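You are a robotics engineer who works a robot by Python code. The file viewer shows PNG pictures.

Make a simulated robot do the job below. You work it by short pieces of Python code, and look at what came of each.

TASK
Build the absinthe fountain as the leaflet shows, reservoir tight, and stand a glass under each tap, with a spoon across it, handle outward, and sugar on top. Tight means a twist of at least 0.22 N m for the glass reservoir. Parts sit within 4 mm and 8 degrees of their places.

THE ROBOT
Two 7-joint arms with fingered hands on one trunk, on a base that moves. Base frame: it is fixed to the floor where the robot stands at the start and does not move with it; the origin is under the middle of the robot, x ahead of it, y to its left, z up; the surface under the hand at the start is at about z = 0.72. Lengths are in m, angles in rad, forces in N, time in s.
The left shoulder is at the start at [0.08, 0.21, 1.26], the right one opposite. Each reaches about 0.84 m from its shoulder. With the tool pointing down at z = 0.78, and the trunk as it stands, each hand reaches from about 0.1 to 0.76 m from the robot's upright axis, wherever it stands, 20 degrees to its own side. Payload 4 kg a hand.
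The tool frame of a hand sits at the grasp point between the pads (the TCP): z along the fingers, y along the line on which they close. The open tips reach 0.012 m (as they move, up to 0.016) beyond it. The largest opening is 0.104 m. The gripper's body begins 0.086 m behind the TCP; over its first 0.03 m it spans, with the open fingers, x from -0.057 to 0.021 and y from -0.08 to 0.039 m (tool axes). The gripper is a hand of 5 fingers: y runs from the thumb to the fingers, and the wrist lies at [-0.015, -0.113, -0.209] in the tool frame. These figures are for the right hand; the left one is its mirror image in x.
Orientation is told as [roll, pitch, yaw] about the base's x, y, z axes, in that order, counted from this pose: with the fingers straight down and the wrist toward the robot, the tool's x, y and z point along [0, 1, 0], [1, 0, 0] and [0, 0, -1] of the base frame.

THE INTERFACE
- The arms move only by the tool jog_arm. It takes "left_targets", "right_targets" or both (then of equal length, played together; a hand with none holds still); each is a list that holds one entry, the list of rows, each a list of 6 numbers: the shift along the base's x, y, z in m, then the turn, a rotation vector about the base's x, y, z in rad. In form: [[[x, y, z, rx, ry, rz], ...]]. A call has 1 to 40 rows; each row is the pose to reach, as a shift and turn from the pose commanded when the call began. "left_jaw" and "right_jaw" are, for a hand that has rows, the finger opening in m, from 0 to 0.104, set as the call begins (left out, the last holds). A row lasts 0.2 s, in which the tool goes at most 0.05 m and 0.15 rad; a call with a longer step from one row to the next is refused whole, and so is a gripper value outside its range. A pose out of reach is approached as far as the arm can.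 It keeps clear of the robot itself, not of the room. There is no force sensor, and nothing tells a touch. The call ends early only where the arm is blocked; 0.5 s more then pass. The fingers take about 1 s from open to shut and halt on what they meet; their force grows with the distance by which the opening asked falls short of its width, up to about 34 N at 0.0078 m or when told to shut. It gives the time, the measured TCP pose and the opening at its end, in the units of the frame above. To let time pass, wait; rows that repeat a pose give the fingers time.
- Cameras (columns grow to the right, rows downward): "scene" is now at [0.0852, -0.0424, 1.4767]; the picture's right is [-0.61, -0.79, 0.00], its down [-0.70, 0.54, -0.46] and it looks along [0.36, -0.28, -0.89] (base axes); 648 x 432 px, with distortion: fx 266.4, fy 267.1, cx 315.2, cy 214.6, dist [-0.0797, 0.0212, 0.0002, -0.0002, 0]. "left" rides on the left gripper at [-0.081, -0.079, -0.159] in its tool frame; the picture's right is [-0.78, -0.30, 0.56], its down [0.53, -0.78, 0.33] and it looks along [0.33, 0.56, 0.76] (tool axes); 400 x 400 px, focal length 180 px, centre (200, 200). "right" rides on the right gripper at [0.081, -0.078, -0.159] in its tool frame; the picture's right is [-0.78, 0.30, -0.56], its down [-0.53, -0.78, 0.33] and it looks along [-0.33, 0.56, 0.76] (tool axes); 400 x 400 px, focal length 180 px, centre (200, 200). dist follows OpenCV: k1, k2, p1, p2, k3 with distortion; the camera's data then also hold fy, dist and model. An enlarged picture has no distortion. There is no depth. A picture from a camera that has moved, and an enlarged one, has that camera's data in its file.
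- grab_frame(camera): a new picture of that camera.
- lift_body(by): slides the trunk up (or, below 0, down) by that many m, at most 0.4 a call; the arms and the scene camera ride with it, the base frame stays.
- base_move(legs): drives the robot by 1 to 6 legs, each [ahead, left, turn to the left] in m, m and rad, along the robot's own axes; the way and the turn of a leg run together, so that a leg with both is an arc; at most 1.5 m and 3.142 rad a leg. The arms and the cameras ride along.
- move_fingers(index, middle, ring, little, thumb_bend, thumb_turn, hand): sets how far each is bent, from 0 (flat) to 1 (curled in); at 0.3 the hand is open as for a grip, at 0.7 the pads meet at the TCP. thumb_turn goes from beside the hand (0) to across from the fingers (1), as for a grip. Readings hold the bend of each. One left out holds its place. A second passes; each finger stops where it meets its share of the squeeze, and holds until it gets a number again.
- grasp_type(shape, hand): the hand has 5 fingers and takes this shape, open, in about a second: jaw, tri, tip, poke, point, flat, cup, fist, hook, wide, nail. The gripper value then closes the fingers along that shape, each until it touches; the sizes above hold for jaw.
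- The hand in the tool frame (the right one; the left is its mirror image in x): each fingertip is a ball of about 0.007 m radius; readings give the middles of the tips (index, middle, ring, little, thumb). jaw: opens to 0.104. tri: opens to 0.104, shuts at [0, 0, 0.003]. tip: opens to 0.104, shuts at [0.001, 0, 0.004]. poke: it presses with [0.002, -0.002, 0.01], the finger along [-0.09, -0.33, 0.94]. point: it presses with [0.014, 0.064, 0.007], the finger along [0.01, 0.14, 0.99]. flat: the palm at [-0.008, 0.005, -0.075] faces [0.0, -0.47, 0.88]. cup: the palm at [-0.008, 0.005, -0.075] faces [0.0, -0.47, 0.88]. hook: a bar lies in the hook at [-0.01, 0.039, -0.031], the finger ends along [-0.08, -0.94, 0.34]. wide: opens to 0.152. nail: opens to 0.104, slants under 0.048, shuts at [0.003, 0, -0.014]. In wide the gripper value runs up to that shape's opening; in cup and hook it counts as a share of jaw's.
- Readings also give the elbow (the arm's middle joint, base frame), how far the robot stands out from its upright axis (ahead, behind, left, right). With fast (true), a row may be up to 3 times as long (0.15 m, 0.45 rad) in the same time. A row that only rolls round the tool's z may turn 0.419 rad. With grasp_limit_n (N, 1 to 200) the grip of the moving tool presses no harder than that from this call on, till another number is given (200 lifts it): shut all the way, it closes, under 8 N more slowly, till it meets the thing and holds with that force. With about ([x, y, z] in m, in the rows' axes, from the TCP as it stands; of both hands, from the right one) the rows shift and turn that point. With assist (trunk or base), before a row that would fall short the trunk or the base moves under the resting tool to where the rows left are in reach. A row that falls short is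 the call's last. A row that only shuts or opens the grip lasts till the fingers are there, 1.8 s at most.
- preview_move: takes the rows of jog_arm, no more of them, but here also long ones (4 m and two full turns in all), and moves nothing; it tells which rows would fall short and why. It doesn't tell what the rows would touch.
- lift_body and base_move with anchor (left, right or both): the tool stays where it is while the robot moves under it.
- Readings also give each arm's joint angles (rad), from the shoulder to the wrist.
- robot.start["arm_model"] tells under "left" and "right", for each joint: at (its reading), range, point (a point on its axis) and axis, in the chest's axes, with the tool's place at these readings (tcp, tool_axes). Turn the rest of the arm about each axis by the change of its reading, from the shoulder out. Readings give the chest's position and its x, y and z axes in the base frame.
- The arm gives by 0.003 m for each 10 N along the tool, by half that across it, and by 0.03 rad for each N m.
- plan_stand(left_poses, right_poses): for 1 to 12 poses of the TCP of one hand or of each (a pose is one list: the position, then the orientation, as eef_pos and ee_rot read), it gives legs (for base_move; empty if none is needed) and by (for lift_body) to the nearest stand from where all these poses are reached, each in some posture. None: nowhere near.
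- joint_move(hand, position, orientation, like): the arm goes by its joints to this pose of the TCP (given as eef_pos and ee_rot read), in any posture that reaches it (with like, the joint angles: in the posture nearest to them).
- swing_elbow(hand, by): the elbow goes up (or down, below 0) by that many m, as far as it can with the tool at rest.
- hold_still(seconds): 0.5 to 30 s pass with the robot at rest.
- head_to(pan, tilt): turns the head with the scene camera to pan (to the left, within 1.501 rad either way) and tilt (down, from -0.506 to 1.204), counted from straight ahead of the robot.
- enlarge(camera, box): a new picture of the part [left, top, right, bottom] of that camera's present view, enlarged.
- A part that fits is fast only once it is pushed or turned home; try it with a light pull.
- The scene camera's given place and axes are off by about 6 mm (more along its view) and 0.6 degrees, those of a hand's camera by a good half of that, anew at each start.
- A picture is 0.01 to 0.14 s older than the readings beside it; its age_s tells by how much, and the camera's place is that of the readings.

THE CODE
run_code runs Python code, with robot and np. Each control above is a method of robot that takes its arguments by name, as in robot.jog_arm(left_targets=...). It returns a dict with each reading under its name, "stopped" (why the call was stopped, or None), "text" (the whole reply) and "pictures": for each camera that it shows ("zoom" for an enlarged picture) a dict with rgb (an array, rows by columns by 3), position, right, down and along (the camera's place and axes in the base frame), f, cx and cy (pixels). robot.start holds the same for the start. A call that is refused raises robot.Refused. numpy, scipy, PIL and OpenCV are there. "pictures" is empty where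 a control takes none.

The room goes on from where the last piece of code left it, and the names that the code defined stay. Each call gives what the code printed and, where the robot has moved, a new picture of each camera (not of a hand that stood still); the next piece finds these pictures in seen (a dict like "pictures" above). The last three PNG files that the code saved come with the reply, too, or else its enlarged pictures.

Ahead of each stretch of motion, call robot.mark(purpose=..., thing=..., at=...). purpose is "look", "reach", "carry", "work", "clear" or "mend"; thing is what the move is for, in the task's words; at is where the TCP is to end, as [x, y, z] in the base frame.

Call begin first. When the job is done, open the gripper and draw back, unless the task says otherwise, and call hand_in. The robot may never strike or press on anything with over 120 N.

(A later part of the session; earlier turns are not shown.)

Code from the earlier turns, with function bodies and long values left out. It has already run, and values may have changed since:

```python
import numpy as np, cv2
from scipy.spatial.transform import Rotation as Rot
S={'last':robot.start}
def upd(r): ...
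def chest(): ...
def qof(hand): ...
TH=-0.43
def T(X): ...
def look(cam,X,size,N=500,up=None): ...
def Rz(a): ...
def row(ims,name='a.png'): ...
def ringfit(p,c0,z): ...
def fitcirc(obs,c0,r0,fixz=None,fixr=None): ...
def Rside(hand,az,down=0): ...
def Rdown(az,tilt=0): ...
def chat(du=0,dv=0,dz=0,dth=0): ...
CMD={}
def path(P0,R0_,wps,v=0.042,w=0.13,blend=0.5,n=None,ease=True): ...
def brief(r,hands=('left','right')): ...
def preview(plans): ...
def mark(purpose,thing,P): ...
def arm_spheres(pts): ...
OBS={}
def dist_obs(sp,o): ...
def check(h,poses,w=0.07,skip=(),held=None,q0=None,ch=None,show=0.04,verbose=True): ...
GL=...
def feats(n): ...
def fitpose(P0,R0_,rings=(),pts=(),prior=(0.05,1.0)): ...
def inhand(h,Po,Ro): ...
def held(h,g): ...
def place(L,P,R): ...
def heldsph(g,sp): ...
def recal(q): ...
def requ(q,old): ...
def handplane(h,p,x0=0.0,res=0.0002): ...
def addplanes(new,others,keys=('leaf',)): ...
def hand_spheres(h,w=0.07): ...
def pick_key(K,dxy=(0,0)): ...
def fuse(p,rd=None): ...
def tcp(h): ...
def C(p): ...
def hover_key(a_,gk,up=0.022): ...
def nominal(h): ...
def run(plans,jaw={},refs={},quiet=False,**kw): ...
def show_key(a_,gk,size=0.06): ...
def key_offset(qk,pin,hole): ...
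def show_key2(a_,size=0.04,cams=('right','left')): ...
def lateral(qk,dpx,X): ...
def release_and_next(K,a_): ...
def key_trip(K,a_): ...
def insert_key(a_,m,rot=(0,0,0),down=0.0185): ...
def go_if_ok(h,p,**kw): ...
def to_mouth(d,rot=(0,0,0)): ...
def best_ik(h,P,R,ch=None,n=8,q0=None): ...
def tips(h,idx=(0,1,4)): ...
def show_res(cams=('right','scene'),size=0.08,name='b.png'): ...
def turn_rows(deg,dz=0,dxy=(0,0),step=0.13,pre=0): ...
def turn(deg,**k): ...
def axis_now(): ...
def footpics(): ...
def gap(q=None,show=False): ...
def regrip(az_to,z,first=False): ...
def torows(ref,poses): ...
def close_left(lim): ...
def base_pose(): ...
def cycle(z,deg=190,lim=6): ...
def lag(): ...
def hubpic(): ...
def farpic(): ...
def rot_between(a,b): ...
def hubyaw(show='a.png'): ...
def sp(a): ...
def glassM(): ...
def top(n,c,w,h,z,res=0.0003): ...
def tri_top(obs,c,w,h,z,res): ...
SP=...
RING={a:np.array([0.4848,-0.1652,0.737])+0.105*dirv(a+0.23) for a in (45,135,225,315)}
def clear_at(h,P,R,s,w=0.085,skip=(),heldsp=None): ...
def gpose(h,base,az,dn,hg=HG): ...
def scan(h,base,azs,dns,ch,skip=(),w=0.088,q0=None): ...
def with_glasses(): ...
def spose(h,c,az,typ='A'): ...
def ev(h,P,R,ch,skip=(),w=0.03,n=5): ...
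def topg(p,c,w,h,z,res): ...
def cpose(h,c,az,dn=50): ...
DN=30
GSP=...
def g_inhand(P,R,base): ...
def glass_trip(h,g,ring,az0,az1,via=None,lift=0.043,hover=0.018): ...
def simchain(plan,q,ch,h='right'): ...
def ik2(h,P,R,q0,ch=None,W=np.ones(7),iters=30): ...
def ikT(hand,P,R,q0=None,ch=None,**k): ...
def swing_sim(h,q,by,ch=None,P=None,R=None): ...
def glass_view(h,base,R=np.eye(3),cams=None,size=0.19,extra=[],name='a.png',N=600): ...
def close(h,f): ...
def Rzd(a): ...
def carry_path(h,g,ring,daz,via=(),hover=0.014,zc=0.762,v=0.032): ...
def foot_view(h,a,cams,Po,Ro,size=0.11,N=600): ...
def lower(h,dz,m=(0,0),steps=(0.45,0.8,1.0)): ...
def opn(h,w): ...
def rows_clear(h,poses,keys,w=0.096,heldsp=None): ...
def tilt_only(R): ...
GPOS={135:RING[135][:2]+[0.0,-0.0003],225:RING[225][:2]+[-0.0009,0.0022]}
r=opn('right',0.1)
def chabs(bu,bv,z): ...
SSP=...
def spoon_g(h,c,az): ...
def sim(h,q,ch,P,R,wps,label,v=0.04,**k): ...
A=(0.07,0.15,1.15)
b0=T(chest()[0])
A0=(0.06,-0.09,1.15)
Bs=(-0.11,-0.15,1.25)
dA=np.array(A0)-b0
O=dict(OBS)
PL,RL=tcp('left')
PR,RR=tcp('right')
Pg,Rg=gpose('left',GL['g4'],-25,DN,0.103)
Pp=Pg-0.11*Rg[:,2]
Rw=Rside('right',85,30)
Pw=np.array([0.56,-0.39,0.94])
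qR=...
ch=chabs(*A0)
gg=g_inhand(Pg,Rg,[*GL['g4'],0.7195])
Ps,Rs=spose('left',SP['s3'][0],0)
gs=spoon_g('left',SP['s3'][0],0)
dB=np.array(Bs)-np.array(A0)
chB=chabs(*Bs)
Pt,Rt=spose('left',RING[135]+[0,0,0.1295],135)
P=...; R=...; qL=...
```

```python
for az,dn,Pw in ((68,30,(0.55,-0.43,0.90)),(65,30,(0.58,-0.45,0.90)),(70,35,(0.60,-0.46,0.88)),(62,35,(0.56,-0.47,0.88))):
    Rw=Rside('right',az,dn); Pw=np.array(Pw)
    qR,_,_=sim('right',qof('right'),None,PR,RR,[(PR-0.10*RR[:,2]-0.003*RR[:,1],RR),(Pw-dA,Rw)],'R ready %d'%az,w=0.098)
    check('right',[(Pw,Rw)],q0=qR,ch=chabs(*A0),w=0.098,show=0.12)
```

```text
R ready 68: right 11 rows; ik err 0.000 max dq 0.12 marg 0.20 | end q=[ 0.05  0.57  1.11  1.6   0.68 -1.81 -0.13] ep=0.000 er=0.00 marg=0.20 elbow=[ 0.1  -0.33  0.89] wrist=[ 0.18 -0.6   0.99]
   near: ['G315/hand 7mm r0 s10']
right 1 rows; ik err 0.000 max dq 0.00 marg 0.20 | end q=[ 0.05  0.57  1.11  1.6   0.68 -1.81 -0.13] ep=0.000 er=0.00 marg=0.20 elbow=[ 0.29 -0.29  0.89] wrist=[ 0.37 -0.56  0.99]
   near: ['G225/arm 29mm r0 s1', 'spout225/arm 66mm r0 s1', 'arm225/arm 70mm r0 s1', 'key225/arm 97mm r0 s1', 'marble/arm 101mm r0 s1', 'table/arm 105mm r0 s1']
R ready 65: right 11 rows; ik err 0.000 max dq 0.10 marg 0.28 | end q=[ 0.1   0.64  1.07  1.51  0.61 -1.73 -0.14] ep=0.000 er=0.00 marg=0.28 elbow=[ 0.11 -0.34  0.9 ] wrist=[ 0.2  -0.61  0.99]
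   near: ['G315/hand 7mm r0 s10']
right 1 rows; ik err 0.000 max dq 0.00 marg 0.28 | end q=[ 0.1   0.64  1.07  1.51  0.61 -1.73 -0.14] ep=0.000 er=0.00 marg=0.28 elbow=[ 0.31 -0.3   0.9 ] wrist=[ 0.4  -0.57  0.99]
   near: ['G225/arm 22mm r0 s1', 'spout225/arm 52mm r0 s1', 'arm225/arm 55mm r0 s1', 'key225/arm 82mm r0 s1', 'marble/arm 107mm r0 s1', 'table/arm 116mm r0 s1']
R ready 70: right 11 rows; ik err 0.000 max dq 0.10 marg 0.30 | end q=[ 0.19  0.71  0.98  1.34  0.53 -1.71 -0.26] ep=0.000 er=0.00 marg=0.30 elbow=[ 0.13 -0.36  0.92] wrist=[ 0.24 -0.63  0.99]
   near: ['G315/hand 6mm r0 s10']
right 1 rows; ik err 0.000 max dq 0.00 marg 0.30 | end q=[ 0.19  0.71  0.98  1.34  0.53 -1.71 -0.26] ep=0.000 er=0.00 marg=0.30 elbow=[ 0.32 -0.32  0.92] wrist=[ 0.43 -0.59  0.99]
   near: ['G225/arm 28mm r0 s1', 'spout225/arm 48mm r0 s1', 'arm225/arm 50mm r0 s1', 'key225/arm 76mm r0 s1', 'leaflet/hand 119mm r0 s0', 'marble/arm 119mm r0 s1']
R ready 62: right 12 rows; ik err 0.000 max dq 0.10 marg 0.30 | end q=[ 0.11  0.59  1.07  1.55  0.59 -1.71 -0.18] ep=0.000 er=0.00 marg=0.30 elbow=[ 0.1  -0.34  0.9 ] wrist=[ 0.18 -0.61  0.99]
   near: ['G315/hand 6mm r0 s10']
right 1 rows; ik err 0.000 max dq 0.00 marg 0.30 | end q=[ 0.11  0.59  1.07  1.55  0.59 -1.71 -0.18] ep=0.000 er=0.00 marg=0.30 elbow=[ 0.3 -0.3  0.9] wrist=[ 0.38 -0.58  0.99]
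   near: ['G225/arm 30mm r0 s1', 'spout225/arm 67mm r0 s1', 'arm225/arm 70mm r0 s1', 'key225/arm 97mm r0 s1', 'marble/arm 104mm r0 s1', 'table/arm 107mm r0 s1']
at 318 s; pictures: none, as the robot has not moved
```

```python
A0=(0.06,-0.125,1.15); dA=np.array(A0)-b0; ch=chabs(*A0)
for az,dn,Pw in ((62,35,(0.50,-0.46,0.89)),(58,35,(0.48,-0.45,0.88)),(60,35,(0.50,-0.49,0.87))):
    Rw=Rside('right',az,dn); Pw=np.array(Pw)
    qR,_,_=sim('right',qof('right'),None,PR,RR,[(PR-0.10*RR[:,2]-0.003*RR[:,1],RR),(Pw-dA,Rw)],'R ready %d'%az,w=0.098)
    check('right',[(Pw,Rw)],q0=qR,ch=ch,w=0.098,show=0.12)
O=dict(OBS)
Pg,Rg=gpose('left',GL['g4'],-25,DN,0.103); Pp=Pg-0.11*Rg[:,2]
qL,_,_=sim('left',qof('left'),None,PL,RL,[(Pp-dA+[0,0,0.02],Rg)],'L ready',w=0.098)
qL,P,R=sim('left',qL,ch,Pp+[0,0,0.02],Rg,[(Pg-0.06*Rg[:,2],Rg),(Pg,Rg)],'L g4',w=0.098,skip=('g4',),show=0.08)
OBS.pop('g4'); gg=g_inhand(Pg,Rg,[*GL['g4'],0.7195]); Pt,Rt=gpose('left',RING[45],-82,DN,0.103)
qL,P,R=sim('left',qL,ch,P,R,[(P+[0,0,0.045],R),(np.array([0.62,0.08,0.875]),None),(Pt+[0,0,0.022],Rt),(Pt,Rt)],'L carry',w=0.06,held=heldsph(gg,GSP),skip=('table',))
OBS['G45']=('cyl',RING[45][:2].copy(),0.037,0.737,0.864)
Ps,Rs=spose('left',SP['s4'][0],SP['s4'][1])
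qL,P,R=sim('left',qL,ch,P,R,[(P-0.09*R[:,2],R),(Ps+[-0.01,0.01,0.11],None),(Ps+[0,0,0.05],Rs),(Ps,Rs)],'L s4',w=0.098,skip=('table','spoons'),show=0.08)
gs=spoon_g('left',SP['s4'][0],SP['s4'][1]); Pt,Rt=spose('left',RING[45]+[0,0,0.1295],45)
qL,P,R=sim('left',qL,ch,P,R,[(P+[0,0,0.06],R),(np.array([0.625,0.04,0.885]),None),(Pt+[0,0,0.018],Rt),(Pt,Rt)],'L BL',w=0.012,held=heldsph(gs,SSP),skip=('table','spoons'),show=0.08)
OBS.clear(); OBS.update(O)
```

```text
R ready 62: right 12 rows; ik err 0.000 max dq 0.15 marg 0.25 | end q=[-0.09  0.37  1.21  1.85  0.76 -1.75 -0.06] ep=0.000 er=0.00 marg=0.25 elbow=[ 0.04 -0.31  0.87] wrist=[ 0.12 -0.57  1.  ]
   near: ['G315/hand 7mm r0 s10']
right 1 rows; ik err 0.000 max dq 0.00 marg 0.25 | end q=[-0.09  0.37  1.21  1.85  0.76 -1.75 -0.06] ep=0.000 er=0.00 marg=0.25 elbow=[ 0.23 -0.31  0.87] wrist=[ 0.32 -0.57  1.  ]
   near: ['table/arm 82mm r0 s1', 'G225/arm 84mm r0 s1', 'marble/arm 114mm r0 s1']
R ready 58: right 12 rows; ik err 0.000 max dq 0.17 marg 0.43 | end q=[-0.32  0.13  1.34  1.95  0.91 -1.56  0.06] ep=0.000 er=0.00 marg=0.44 elbow=[-0.03 -0.31  0.85] wrist=[ 0.09 -0.54  0.99]
   near: ['G315/hand 7mm r0 s10']
right 1 rows; ik err 0.000 max dq 0.00 marg 0.44 | end q=[-0.32  0.13  1.34  1.95  0.91 -1.56  0.06] ep=0.000 er=0.00 marg=0.44 elbow=[ 0.16 -0.31  0.85] wrist=[ 0.29 -0.54  0.99]
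   near: ['table/arm 99mm r0 s1']
R ready 60: right 13 rows; ik err 0.000 max dq 0.13 marg 0.27 | end q=[ 0.    0.39  1.2   1.75  0.74 -1.74 -0.14] ep=0.000 er=0.00 marg=0.27 elbow=[ 0.05 -0.32  0.87] wrist=[ 0.12 -0.59  0.98]
   near: ['G315/hand 6mm r0 s10']
right 1 rows; ik err 0.000 max dq 0.00 marg 0.27 | end q=[ 0.    0.39  1.2   1.75  0.74 -1.74 -0.14] ep=0.000 er=0.00 marg=0.27 elbow=[ 0.24 -0.32  0.87] wrist=[ 0.31 -0.59  0.98]
   near: ['G225/arm 79mm r0 s1', 'table/arm 83mm r0 s1', 'marble/arm 114mm r0 s1']
L ready: left 11 rows; ik err 0.000 max dq 0.11 marg 0.40 | end q=[ 0.12  0.42  0.58  1.57  0.31 -0.89  0.67] ep=0.000 er=0.00 marg=0.99 elbow=[0.05 0.09 0.87] wrist=[0.25 0.27 0.99]
   near: []
L g4: left 5 rows; ik err 0.000 max dq 0.13 marg 1.02 | end q=[ 0.04  0.54  0.55  1.15  0.21 -0.52  0.7 ] ep=0.000 er=0.00 marg=1.11 elbow=[0.28 0.08 0.88] wrist=[0.53 0.24 0.92]
   near: ['spoons/hand 69mm r4 s13']
L carry: left 17 rows; ik err 0.000 max dq 0.21 marg 0.64 | end q=[-0.61  0.05  0.63  1.75  0.82 -0.96  0.3 ] ep=0.000 er=0.00 marg=0.82 elbow=[0.13 0.08 0.85] wrist=[0.42 0.08 0.93]
   near: ['marble/held -5mm r16 s13', 'spoons/held 27mm r3 s19', 'dome/held 36mm r15 s22']
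L s4: left 24 rows; ik err 0.000 max dq 0.15 marg 0.19 | end q=[ 0.15  0.88  0.14  0.65  0.51 -1.69 -1.81] ep=0.000 er=0.00 marg=0.32 elbow=[0.36 0.12 0.94] wrist=[0.65 0.19 0.95]
   near: ['G45/hand 11mm r0 s16', 'leaflet/hand 42mm r23 s4', 'G135/hand 42mm r0 s17', 'column/hand 49mm r0 s16', 'marble/hand 64mm r23 s1', 'spout45/hand 78mm r0 s20', 'arm135/hand 78mm r0 s28', 'key135/hand 80mm r0 s28']
L BL: left 13 rows; ik err 0.000 max dq 0.14 marg 0.03 | end q=[-0.26  0.64  0.24  1.53  0.28 -1.66 -0.65] ep=0.000 er=0.00 marg=0.35 elbow=[0.29 0.04 0.9 ] wrist=[0.53 0.05 1.08]
   near: ['G45/held -2mm r12 s2', 'G45/hand 12mm r12 s0', 'res/hand 32mm r12 s28', 'arm45/hand 33mm r11 s20', 'column/held 37mm r12 s10', 'spout45/hand 38mm r12 s20', 'leaflet/hand 50mm r0 s14', 'key135/hand 52mm r12 s28', 'key45/hand 52mm r12 s28', 'res2/hand 53mm r12 s28', 'leaflet/held 54mm r0 s13', 'spout45/held 55mm r9 s2', 'G135/arm 68mm r10 s1', 'G135/held 68mm r9 s1', 'arm135/hand 69mm r12 s28', 'arm135/arm 71mm r12 s4', 'arm45/held 71mm r9 s2', 'hub/held 71mm r10 s10', 'G315/held 71mm r12 s0', 'marble/held 75mm r0 s0', 'spout135/arm 76mm r12 s4', 'spout135/hand 76mm r12 s28', 'hub/hand 76mm r12 s28']
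at 318 s; pictures: none, as the robot has not moved
```

```python
PL,RL=tcp('left'); PR,RR=tcp('right')
Rw=Rside('right',60,35); Pw=np.array([0.495,-0.46,0.885])
pr=path(PR,RR,[(PR-0.04*RR[:,2]-0.003*RR[:,1],RR),(PR-0.10*RR[:,2]-0.003*RR[:,1],RR),(Pw-dA,Rw)],v=0.036)
pl=path(PL,RL,[(Pp-dA+[0,0,0.02],Rg)],v=0.04,n=len(pr))
rows_clear('right',pr,['G315','G225','spout315','spout225'],0.098)
check('right',pr,w=0.098); check('left',pl,w=0.098); preview({'left':pl,'right':pr})
```

```text
G315 [6, 13, 29, 48, 64, 84, 111, 141, 174, 207, 242, 268, 277]
G225 [43, 42, 48, 53, 53, 58, 72, 93, 118, 146, 175, 197, 205]
spout315 [66, 76, 86, 89, 100, 121, 147, 177, 210, 243, 278, 304, 312]
spout225 [59, 79, 100, 98, 96, 100, 114, 134, 159, 185, 214, 236, 243]
right 13 rows; ik err 0.000 max dq 0.14 marg 0.31 | end q=[-0.15  0.31  1.25  1.87  0.8  -1.7  -0.03] ep=0.000 er=0.00 marg=0.31 elbow=[ 0.02 -0.31  0.86] wrist=[ 0.11 -0.56  0.99]
   near: ['G315/hand 6mm r0 s10']
left 13 rows; ik err 0.000 max dq 0.09 marg 0.39 | end q=[ 0.12  0.42  0.58  1.57  0.31 -0.89  0.66] ep=0.000 er=0.00 marg=0.99 elbow=[0.05 0.09 0.87] wrist=[0.25 0.27 0.99]
   near: []
13 rows: every row is in reach
left fingertips at the last pose, as now bent (base frame): [[0.597, 0.102, 0.903], [0.592, 0.11, 0.889], [0.506, 0.116, 0.904], [0.498, 0.124, 0.898], [0.51, 0.036, 0.896]]
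right fingertips at the last pose, as now bent (base frame): [[0.119, -0.587, 0.892], [0.111, -0.592, 0.877], [0.026, -0.573, 0.897], [0.016, -0.579, 0.892], [0.047, -0.497, 0.885]]
at 318 s; pictures: scene
```

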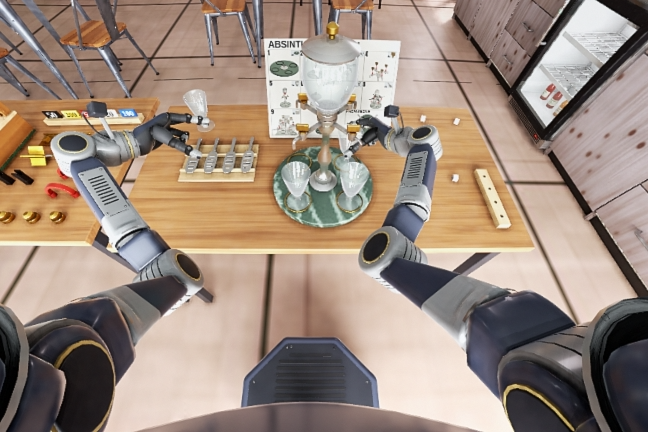

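```python
mark('reach','glass',Pg)
r=run({'left':pl,'right':pr}); brief(r)
def drive_check(d,w={'left':0.098,'right':0.098},heldsp={},show=0.09,n=6,pts=None):
    pts=pts or [np.array(d,float)*f_ for f_ in np.linspace(0,1,n)[1:]]
    for h in ('left','right'):
        P,R=tcp(h); s=ikT(h,P,R); hs=hand_spheres(h,w[h])
        if h in heldsp: hs=np.vstack([hs,heldsp[h]])
        sp=np.vstack([np.c_[P+hs[:,:3]@R.T,hs[:,3]],np.array(arm_spheres(s['pts']))]); best={}
        for x in pts:
            for k,o in OBS.items():
                dd=dist_obs(sp+np.r_[x,0],o).min(); best[k]=min(best.get(k,9),dd)
        print(h,[(k,int(v*1e3)) for k,v in sorted(best.items(),key=lambda kv:kv[1]) if v<show])
drive_check(dA)
```

```text
t 321.9 left [0.4697 0.2963 0.8986] w 0.0966 err mm [ 0.7 -1.5 -0.5] deg [ 0.4 -0.2  0. ] q [ 0.12  0.42  0.58  1.58  0.32 -0.88  0.66]
t 321.9 right [ 0.2979 -0.4633  0.8858] w 0.0981 err mm [-0.8 -1.2  1. ] deg [ 0.1 -0.   0.1] q [-0.17  0.33  1.28  1.88  0.78 -1.72 -0.04]
t 321.9 stopped: None
  left [0.4692 0.296  0.8982] w 0.0966 tri q [0.124, 0.417, 0.578, 1.576, 0.319, -0.878, 0.661] elbow [0.05 0.08 0.87]
  right [ 0.2976 -0.4635  0.8853] w 0.0981 tri q [-0.168, 0.326, 1.285, 1.88, 0.782, -1.719, -0.042] elbow [ 0.03 -0.31  0.86]
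  ! left joints allow a turn about the tool's z of: [3.142, -2.967]
  ! right joints allow a turn about the tool's z of: [0.873, -3.142]
left [('g4', 79), ('table', 82)]
right [('table', 82)]
at 322 s; pictures: scene, right, left
```

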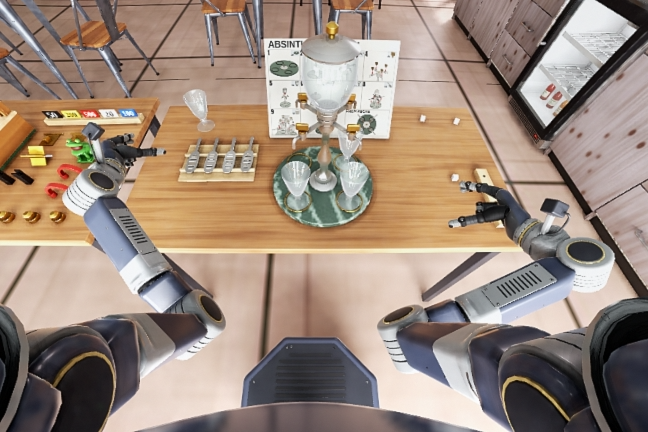

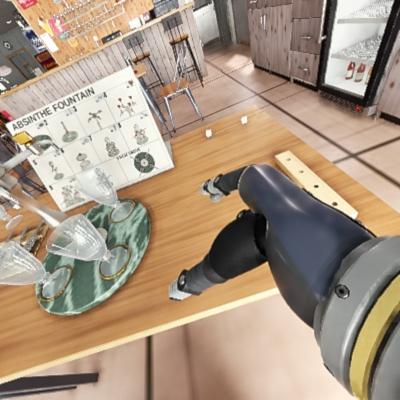

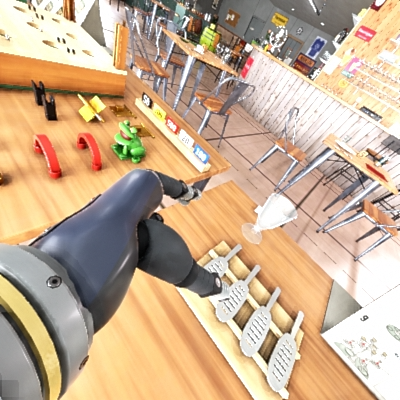

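```python
def base_now():
    x=S['last']['robot x, y, heading']; return T(np.r_[x[:2],0])[:2],x[2]-TH
def drive(pts):
    b,th=base_now(); legs=[]
    for i,p_ in enumerate(pts):
        d=Rz(-th)[:2,:2]@(np.array(p_[:2])-b); legs.append([float(d[0]),float(d[1]),0.0]); b=np.array(p_[:2])
    r=upd(robot.base_move(legs=legs)); brief(r); print('base',base_now())
    for h in ('left','right'): CMD[h]=tcp(h)
    return r
r=drive([(0.057,-0.125)])
qs=glass_view('left',[*GL['g4'],0.7195],cams=('scene','left'),name='a.png',size=0.17)
for cam in ('scene','right'):
    q=look(cam,RING[45],0.13,500); print(cam,np.round(ringfit(q,RING[45],0.738)*1e3-np.r_[RING[45][:2]*1e3,0],1))
```

```text
t 324.2 stopped: None
  left [0.666  0.2992 0.8993] w 0.0966 tri q [0.124, 0.415, 0.578, 1.576, 0.319, -0.876, 0.661] elbow [0.24 0.09 0.87]
  right [ 0.4969 -0.4598  0.8866] w 0.0981 tri q [-0.171, 0.325, 1.286, 1.88, 0.784, -1.716, -0.042] elbow [ 0.22 -0.3   0.87]
base (array([ 0.0565, -0.128 ]), -0.0020000000000000018)
scene [ 0.2 -0.6 37.5]
right [ 2.2  1.9 37.7]
at 324 s; pictures: scene, right, left, a.png
```

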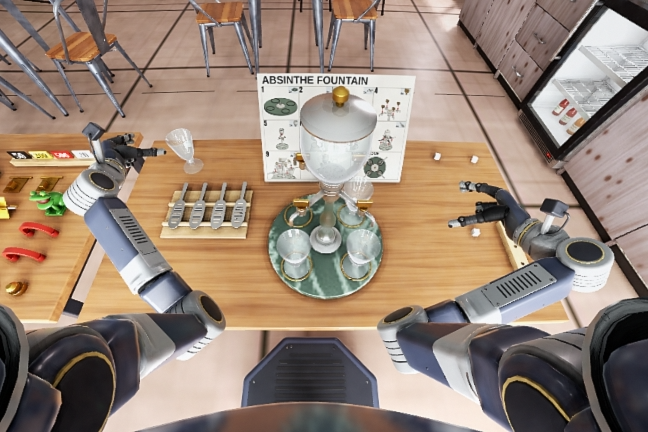

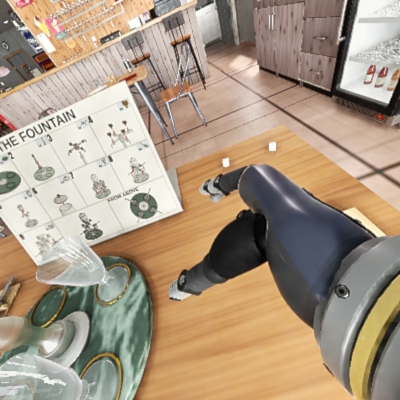

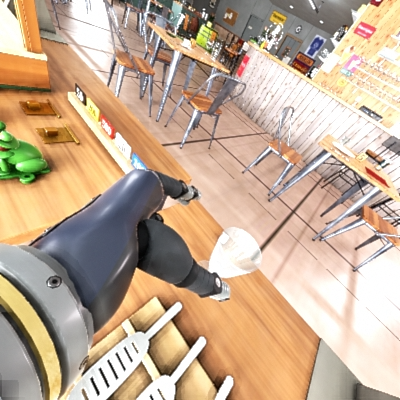

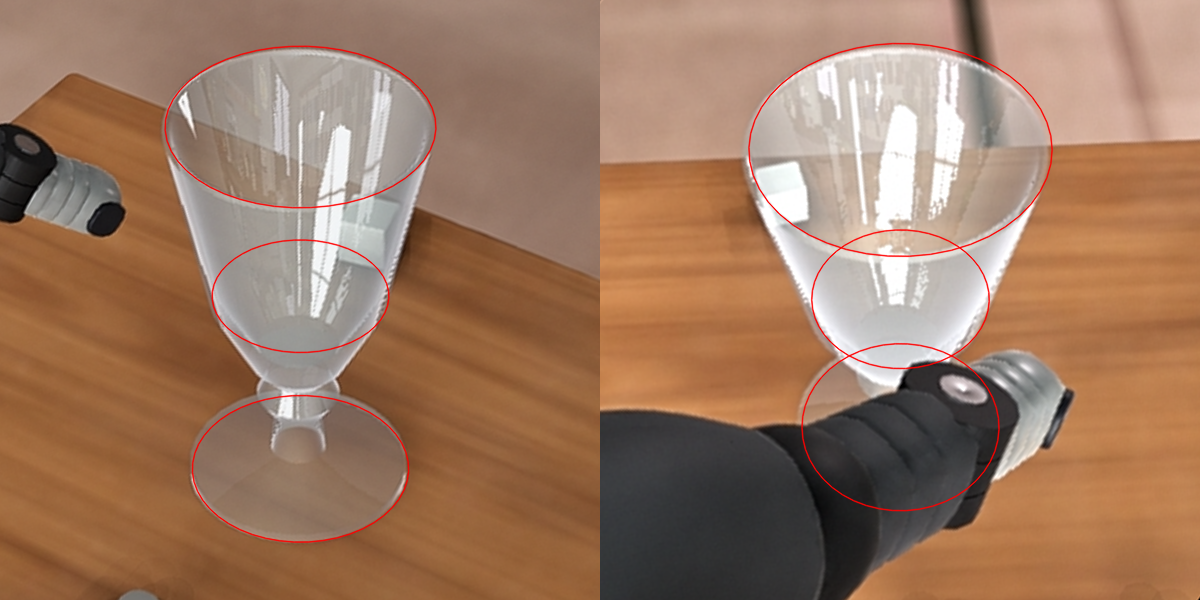

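```python
GL['g4']=GL['g4']+[-0.0003,0.0007]; OBS['g4']=('cyl',GL['g4'].copy(),0.037,0.72,0.847)
Pg,Rg=gpose('left',GL['g4'],-25,DN,0.102)
P,R=tcp('left'); p=path(P,R,[(Pg-0.055*Rg[:,2],Rg),(Pg,Rg)],v=0.028)
rows_clear('left',p,['g4'],0.096)
r=go_if_ok('left',p)
qs=glass_view('left',[*GL['g4'],0.7195],extra=tips('left'))
P,R=tcp('left'); print(R.T@(np.array([*GL['g4'],0.7195+0.102])-P))
```

```text
g4 [73, 58, 38, 22, 12, 7, 3]
t 326.0 left [0.7511 0.2585 0.8231] w 0.0966 err mm [-0.2 -1.8 -0.1] deg [-0.2 -0.2 -0. ] q [ 0.04  0.53  0.55  1.16  0.23 -0.52  0.7 ]
[0.0002 0.0018 0.0029]
at 326 s; pictures: scene, left, a.png
```

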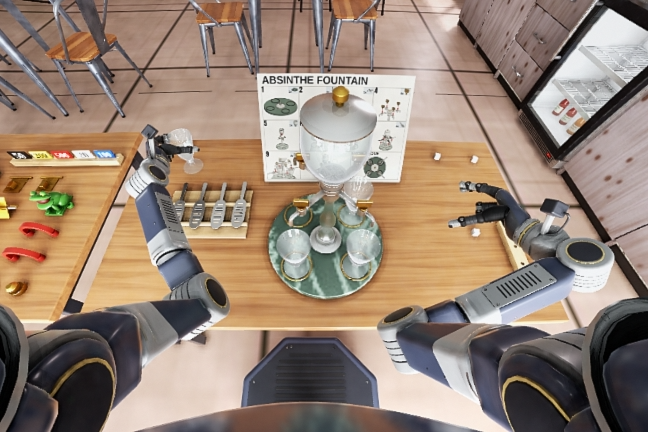

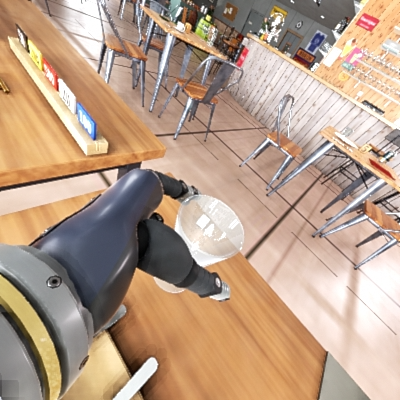

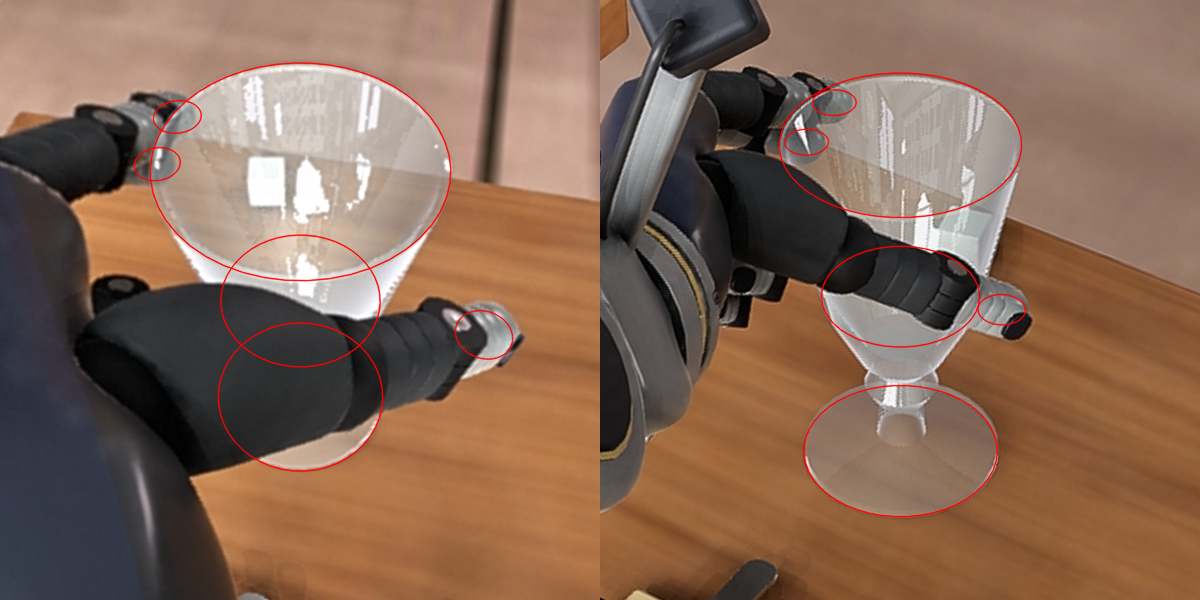

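```python
r=close('left',7)
qs=glass_view('left',[*GL['g4'],0.7195],extra=tips('left'))
gG=inhand('left',np.array([*GL['g4'],0.7195]),np.eye(3)); print(gG[0])
OBS.pop('g4')
pc=carry_path('left',gG,RING[45],-57,via=[(0.625,0.085)],zc=0.772,v=0.034)
print(np.round([x[0] for x in pc],3))
check('left',pc,w=0.06,held=heldsph(gG,GSP),skip=('table',),show=0.05)
rows_clear('left',pc,['marble','spoons','leaflet','G135','column','spout45'],0.06,heldsph(gG,GSP))
preview({'left':pc})
```

```text
t 328.1 left [0.7509 0.2583 0.823 ] w 0.0677 err mm [-0.4 -2.  -0.2] deg [-0.2 -0.2 -0. ] q [ 0.04  0.53  0.55  1.16  0.23 -0.52  0.7 ]
[[-0.009   0.0509  0.0047]
 [ 0.0079  0.038   0.0035]
 [-0.0005 -0.0348  0.003 ]]
[0.0886 0.0022 0.0536]
[[ 0.751  0.258  0.831]
 [ 0.746  0.252  0.848]
 [ 0.733  0.233  0.86 ]
 [ 0.713  0.207  0.863]
 [ 0.694  0.18   0.866]
 [ 0.674  0.153  0.869]
 [ 0.655  0.126  0.871]
 [ 0.636  0.1    0.874]
 [ 0.622  0.075  0.875]
 [ 0.612  0.052  0.876]
 [ 0.603  0.03   0.876]
 [ 0.595  0.008  0.876]
 [ 0.586 -0.014  0.876]
 [ 0.577 -0.036  0.876]
 [ 0.568 -0.059  0.876]
 [ 0.561 -0.078  0.871]
 [ 0.556 -0.088  0.863]
 [ 0.556 -0.088  0.855]]
left 18 rows; ik err 0.000 max dq 0.20 marg 0.63 | end q=[-0.6   0.06  0.62  1.78  0.8  -0.98  0.34] ep=0.000 er=0.00 marg=0.78 elbow=[0.13 0.08 0.85] wrist=[0.42 0.08 0.95]
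   near: ['marble/held 9mm r17 s13', 'spoons/held 22mm r3 s19', 'dome/held 36mm r17 s22', 'spout45/held 43mm r14 s10', 'column/hand 49mm r16 s16', 'column/held 49mm r16 s9']
marble [254, 259, 251, 234, 218, 189, 157, 126, 99, 77, 56, 38, 30, 30, 29, 25, 17, 9]
spoons [42, 38, 31, 21, 22, 25, 28, 30, 32, 32, 32, 33, 43, 60, 80, 96, 103, 102]
leaflet [196, 190, 174, 153, 130, 106, 86, 73, 65, 63, 66, 72, 80, 88, 96, 100, 101, 98]
G135 [262, 258, 240, 211, 183, 157, 132, 112, 104, 105, 104, 103, 101, 88, 75, 64, 58, 56]
column [329, 322, 303, 275, 248, 223, 199, 180, 174, 171, 163, 140, 118, 97, 76, 58, 49, 49]
spout45 [270, 263, 246, 223, 203, 184, 161, 144, 135, 121, 104, 83, 65, 50, 42, 47, 58, 66]
18 rows: every row is in reach
left fingertips at the last pose, as now bent (base frame): [[0.518, -0.334, 0.86], [0.508, -0.321, 0.845], [0.483, -0.246, 0.863], [0.485, -0.237, 0.856], [0.437, -0.304, 0.854]]
at 328 s; pictures: scene, left, a.png
```

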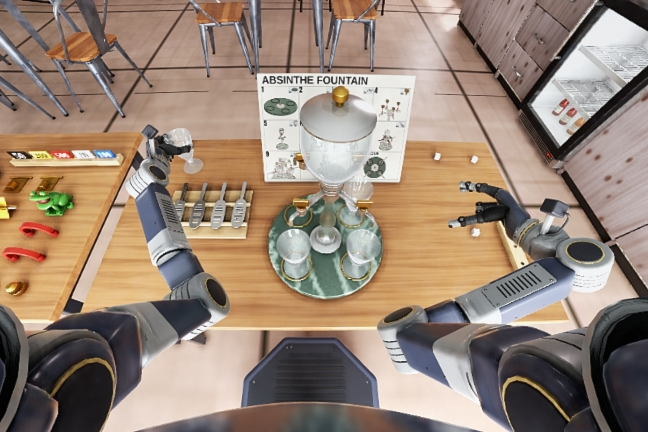

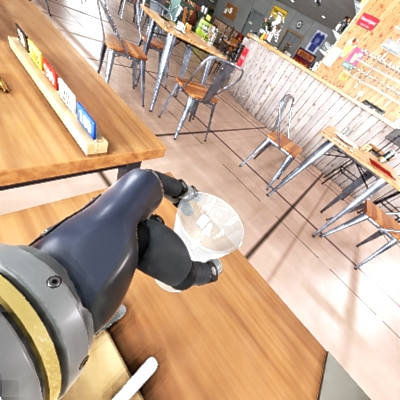

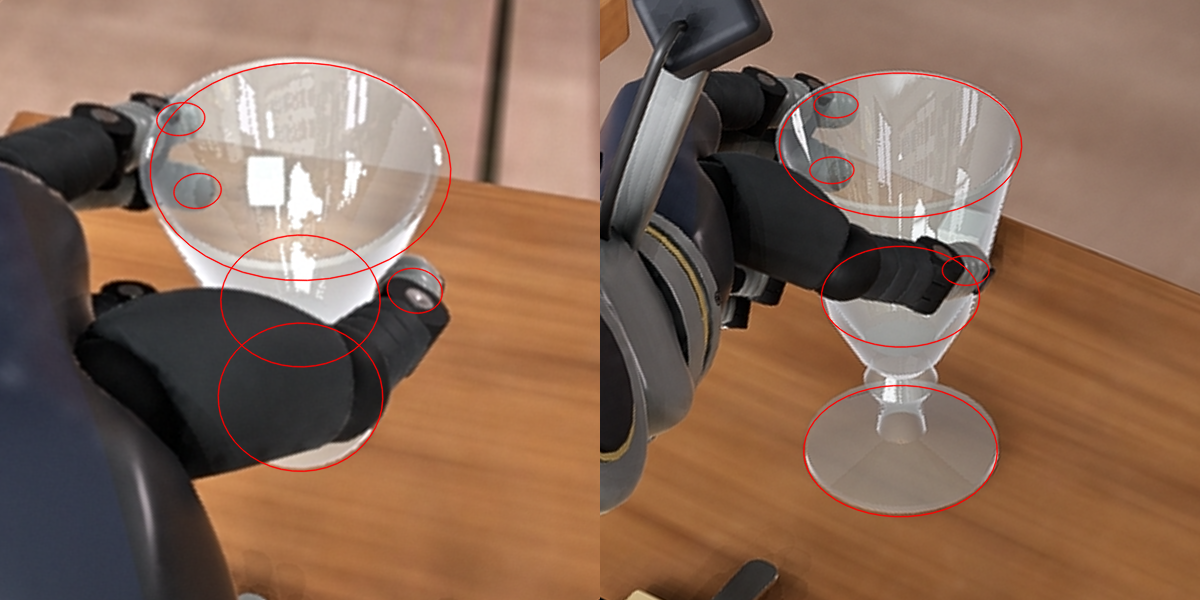

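```python
r=close('left',10)
qs=glass_view('left',[*GL['g4'],0.7195],extra=tips('left'))
```

```text
t 328.8 left [0.7509 0.2584 0.823 ] w 0.065 err mm [-0.4 -2.  -0.2] deg [-0.2 -0.2 -0. ] q [ 0.04  0.53  0.55  1.16  0.23 -0.52  0.7 ]
[[-0.0074  0.0466  0.0064]
 [ 0.0081  0.0396  0.004 ]
 [-0.0008 -0.0332  0.0028]]
at 329 s; pictures: scene, a.png
```

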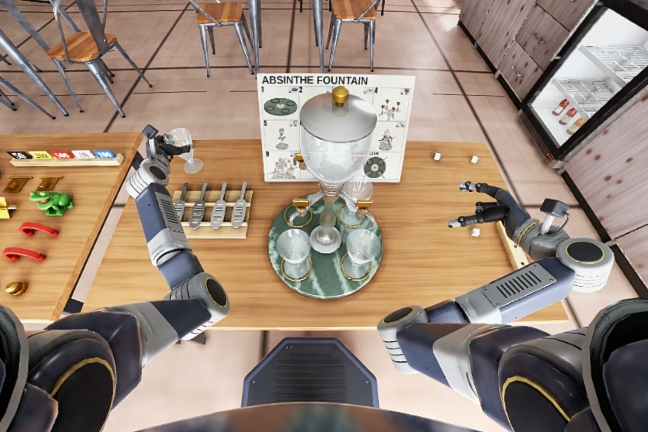

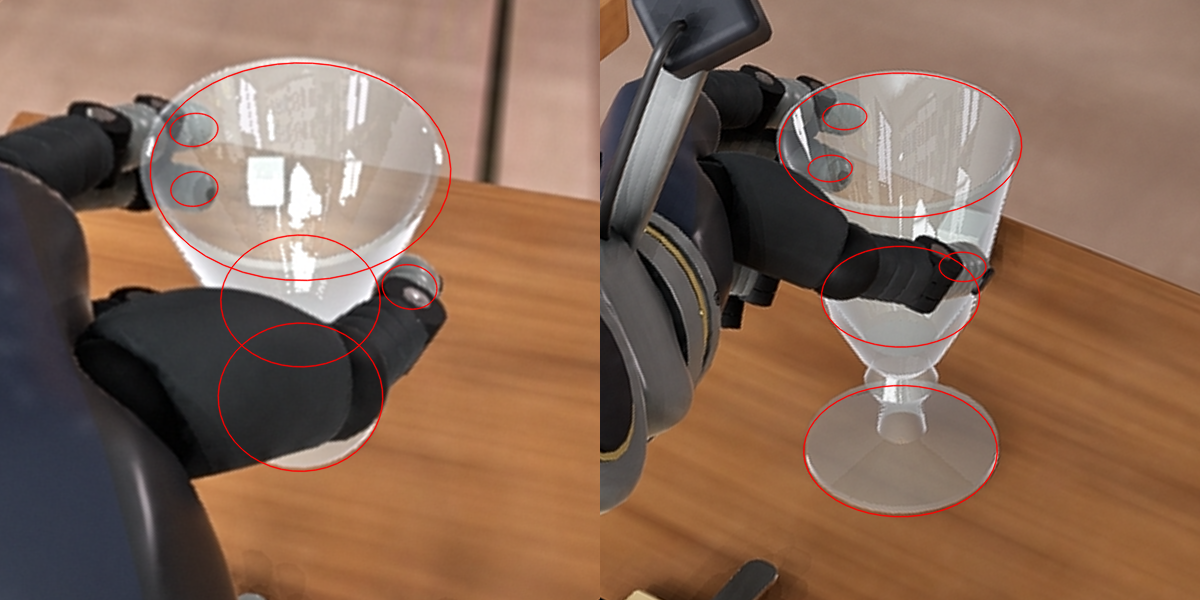

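```python
P,R=tcp('left'); Xi=P+R@np.array([-0.008,0.043,-0.008])
qa=look('left',Xi,0.07,600); qb=look('scene',Xi,0.07,600)
row([qa['rgb'],qb['rgb']],'a.png')
qr,qsn=qs
rings=[(qr,0.127,0.0367,[(141,165),(442,160),(290,57),(290,268),(190,88),(400,92),(180,230),(400,232)]),
 (qsn,0.127,0.0367,[(175,140),(418,135),(295,70),(295,208),(370,90),(370,190)]),
 (qsn,0.0012,0.0325,[(206,448),(399,446),(302,514),(302,383),(240,498),(365,498)])]
res=fitpose(np.array([*GL['g4'],0.7195]),np.eye(3),rings=rings); Pn,Rn=res[0],tilt_only(res[1])
for t in np.array(S['last']['left_fingertips'])[[0,1,4]]:
    x=Rn.T@(P+R@np.array(t)-Pn); print(x,'r',np.hypot(*x[:2]).round(4),'wall',np.interp(x[2],[0.067,0.106,0.127],[0.0262,0.033,0.0367]).round(4))
print(S['last']['left_bend'])
```

```text
fit rms 0.65 mm P [0.7555 0.2591 0.7189] rot deg [-1.373   0.5829 -2.0403]
[0.0224 0.035  0.1083] r 0.0416 wall 0.0334
[0.0107 0.0331 0.0959] r 0.0348 wall 0.0312
[-0.0171 -0.0345  0.1025] r 0.0385 wall 0.0324
[0.38, 0.46, 1.0, 1.0, 0.5, 1.0]
at 329 s; pictures: a.png
```

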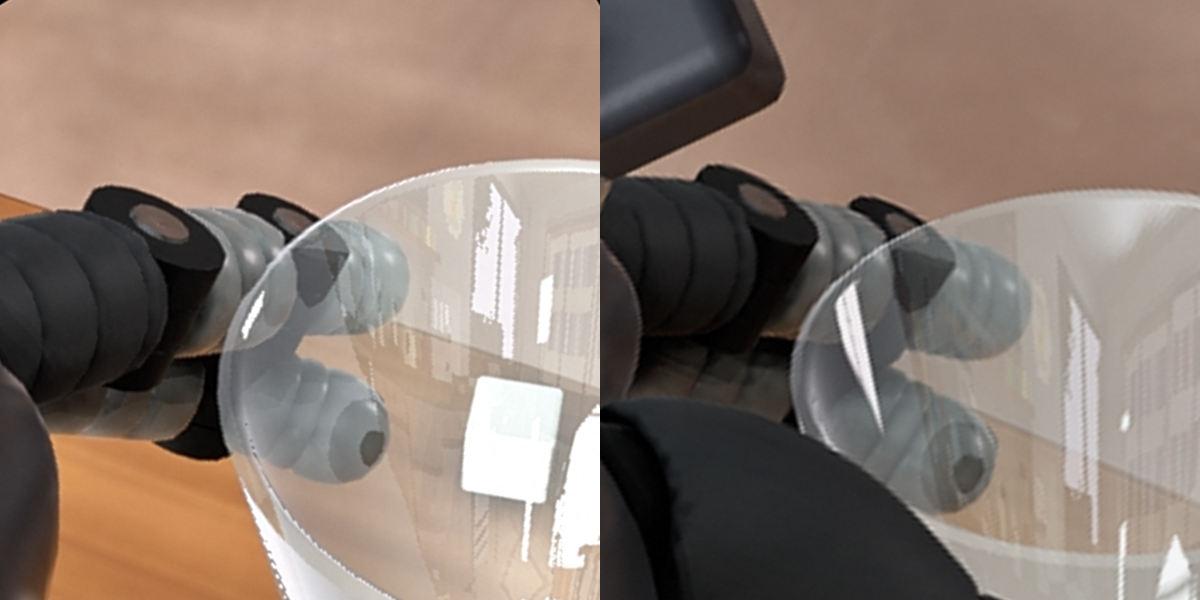

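```python
gG=inhand('left',Pn+[0,0,0.0006],Rn)
pc=carry_path('left',gG,RING[45],-57,via=[(0.625,0.085)],zc=0.775,v=0.034)
mark('carry','glass',pc[-1][0]-[0,0,0.014])
r=run({'left':pc[:2]})
print(np.array(r['left_fingertips'])[[0,1,4]])
Po,Ro=held('left',gG); qs=glass_view('left',Po,Ro,extra=tips('left'))
```

```text
t 329.7 left [0.7476 0.253  0.8484] w 0.0647 err mm [ 1.5  1.3 -0.1] deg [-0.1  0.2  0. ] q [ 0.01  0.53  0.57  1.24  0.16 -0.6   0.76]
[[-0.0082  0.0468  0.0053]
 [ 0.0086  0.0389  0.0035]
 [ 0.0001 -0.0326  0.0032]]
at 330 s; pictures: scene, left, a.png
```

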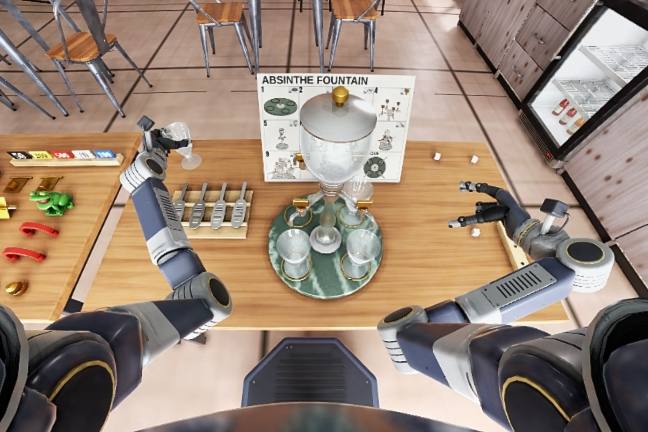

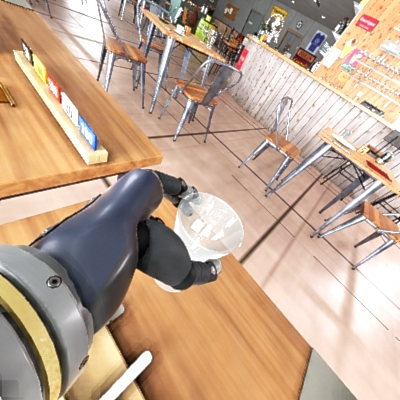

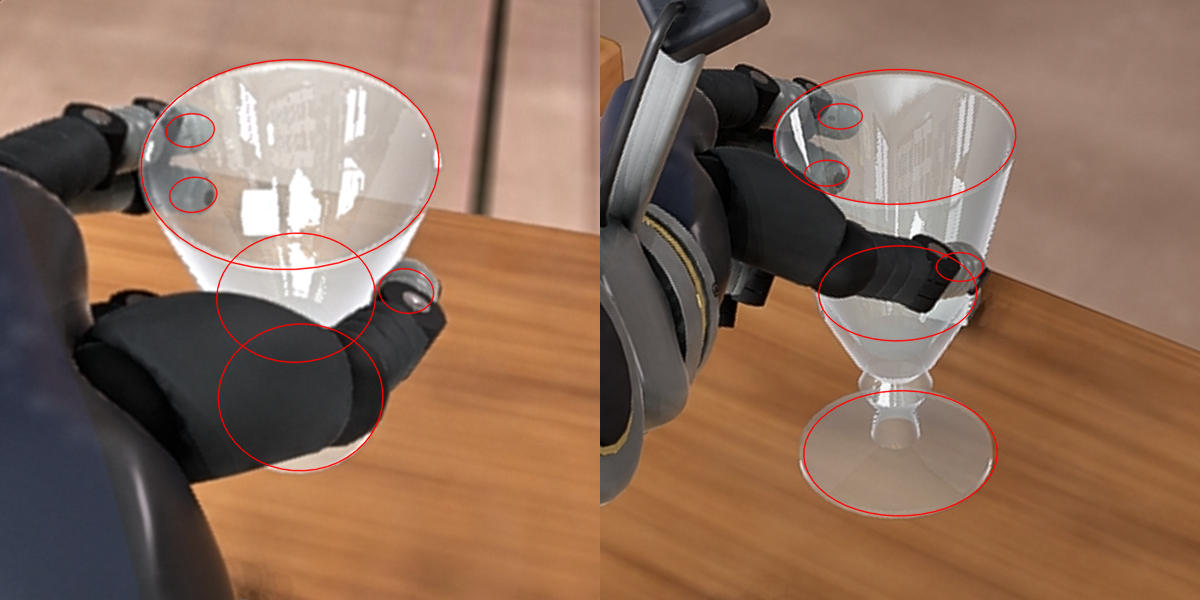

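```python
r=go_if_ok('left',pc[2:])
print(np.array(r['left_fingertips'])[[0,1,4]])
Po,Ro=held('left',gG); print(Po-RING[45])
qs=foot_view('left',45,('scene','right','left'),Po,Ro)
qg=glass_view('left',Po,Ro,cams=('scene','right','left'),name='a.png')
```

```text
t 333.2 left [ 0.5513 -0.0865  0.8547] w 0.0646 err mm [-1.7  1.2  0.3] deg [ 0.1 -0.1  0.1] q [-0.56  0.02  0.57  1.81  0.83 -0.95  0.32]
[[-0.0082  0.0468  0.0053]
 [ 0.0086  0.0389  0.0035]
 [ 0.0001 -0.0326  0.0032]]
[-0.0016  0.0014  0.0143]
at 333 s; pictures: scene, left, b.png, a.png
```

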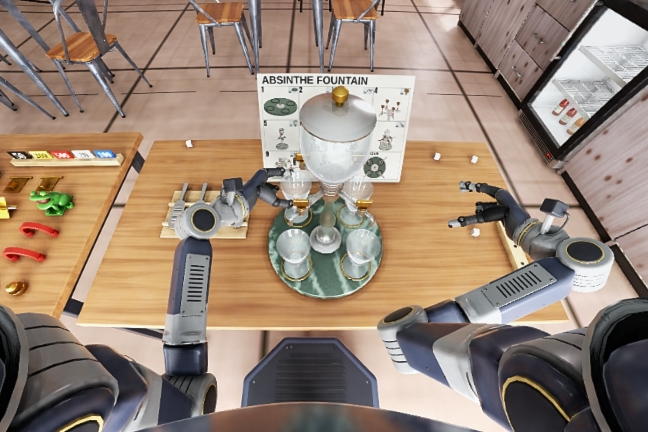

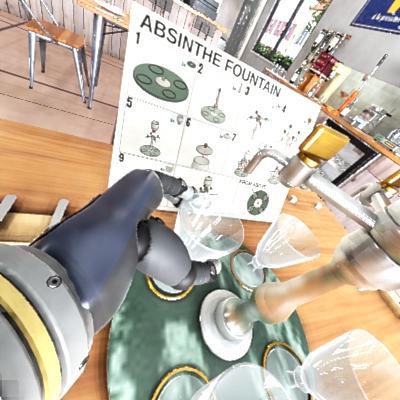

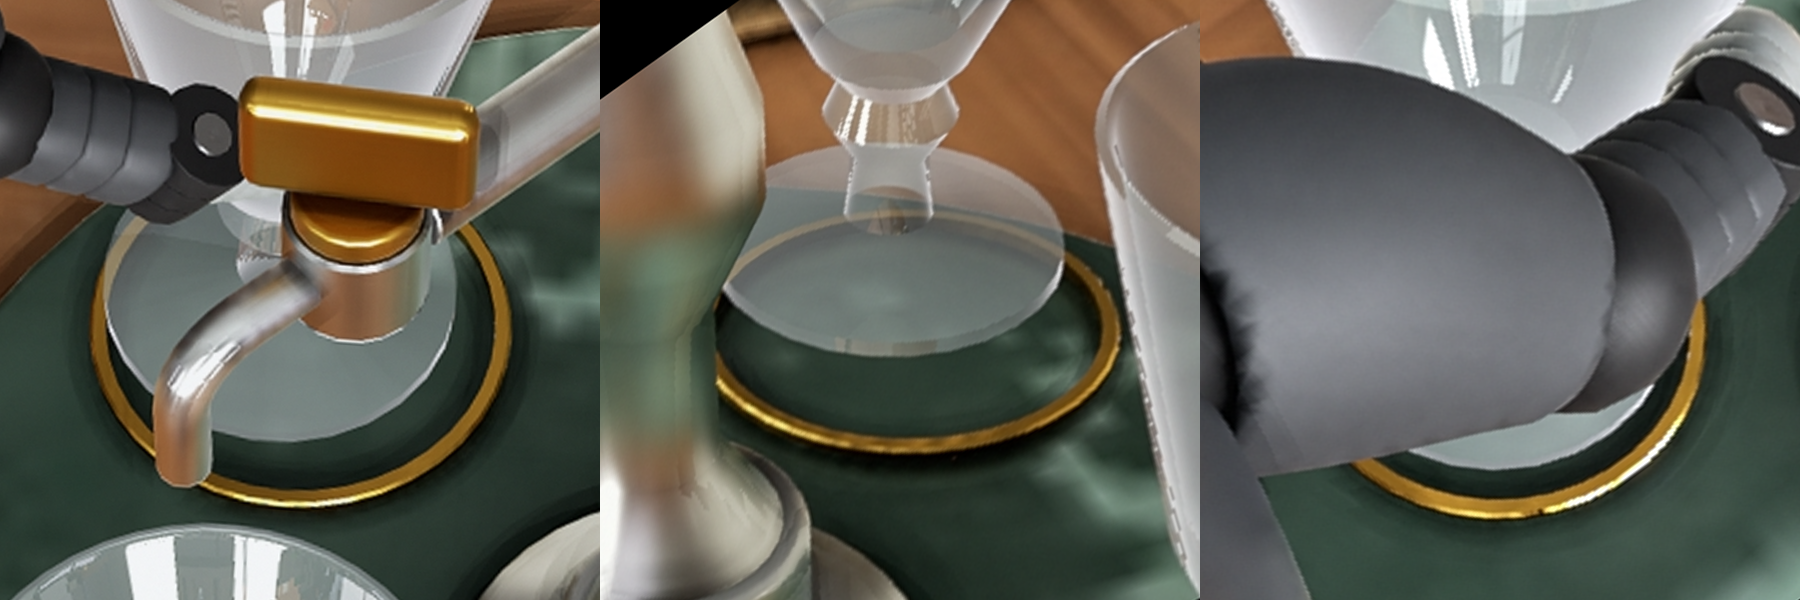

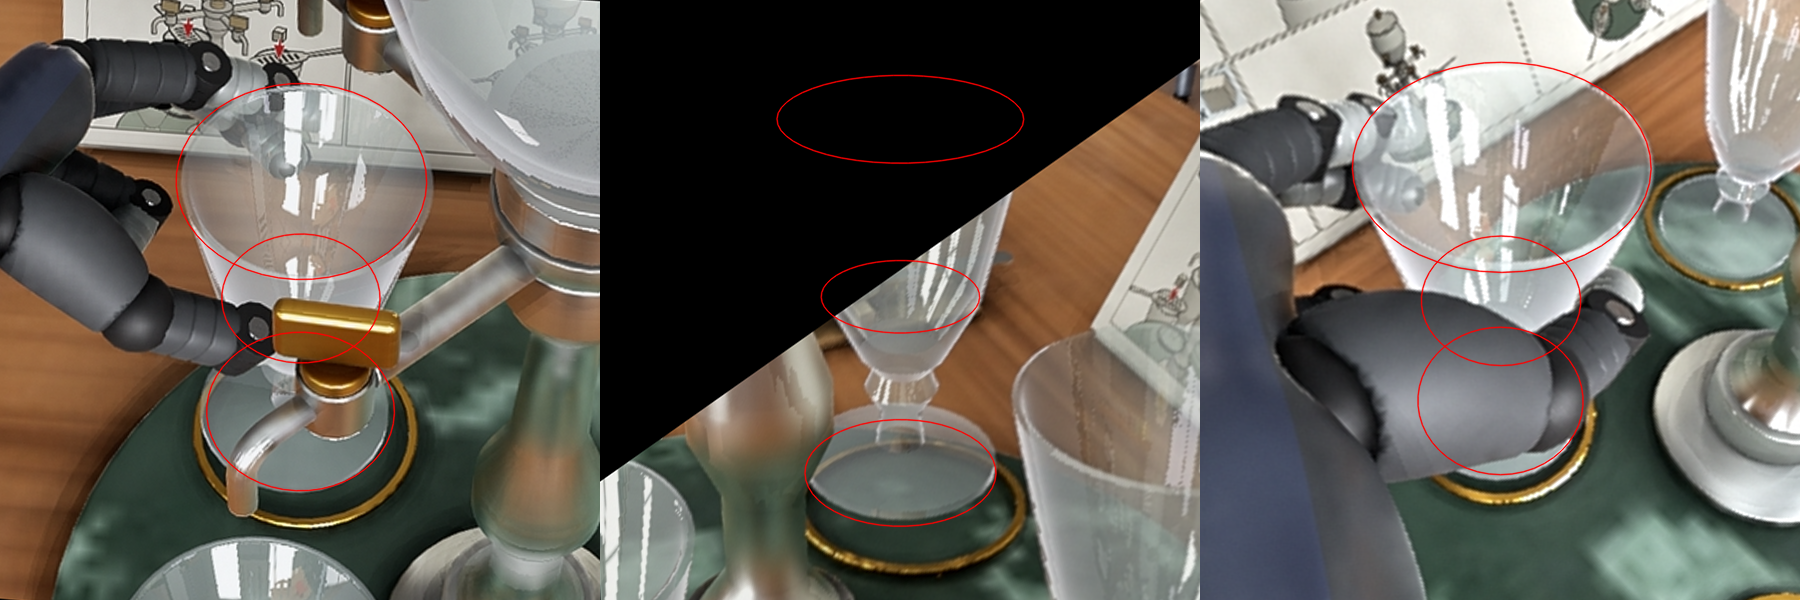

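```python
q1,q2,q3=qs
foot=fitcirc([(q1,[(104,295),(457,295),(280,441),(395,405),(130,375),(135,205)]),(q2,[(465,250),(290,357),(290,143),(420,315),(160,322),(420,185)]),(q3,[(300,469),(410,430),(230,458)])],Po+[0,0,0.0012],0.0325,fixr=0.0325)
ring=fitcirc([(q1,[(89,330),(511,330),(300,508),(450,455),(140,447),(478,230)]),(q2,[(521,330),(310,453),(460,417),(160,418),(310,208)]),(q3,[(300,520),(440,470),(503,335),(180,483)])],RING[45]+[0,0,0.001],0.0388,fixr=0.0388)
print(foot,ring,(foot[0]-ring[0])*1e3)
```

```text
(array([ 0.5558, -0.0876,  0.7559,  0.0325]), np.float64(1.4)) (array([ 0.5586, -0.0903,  0.7391,  0.0388]), np.float64(1.14)) [-2.7789  2.7153 16.7892 -6.3   ]
at 333 s; pictures: none, as the robot has not moved
```

```python
Pc,Rc=CMD['left']; P,R=tcp('left')
piv=Pc+(Po-P)
def about(Pc,Rc,piv,rvec,d):
    Q=Rot.from_rotvec(rvec).as_matrix(); return (piv+Q@(Pc-piv)+d,Q@Rc)
p=[about(Pc,Rc,piv,np.radians([-1.5,0,0])*min(1,s*2),np.array([0.0028,-0.0027,0])*min(1,s*2)+[0,0,-0.0152*s]) for s in (0.25,0.55,0.85,1.0)]
r=run({'left':p},refs={'left':CMD['left']})
Po,Ro=held('left',gG); print(Po-RING[45])
qs=foot_view('left',45,('scene','right','left'),Po,Ro)
```

```text
t 334.3 left [ 0.5556 -0.0863  0.8393] w 0.0646 err mm [-0.2  1.3  0.2] deg [ 0.3 -0.   0. ] q [-0.56  0.01  0.57  1.74  0.9  -0.91  0.26]
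[ 0.0026 -0.0009 -0.001 ]
at 334 s; pictures: scene, left, a.png, b.png
```

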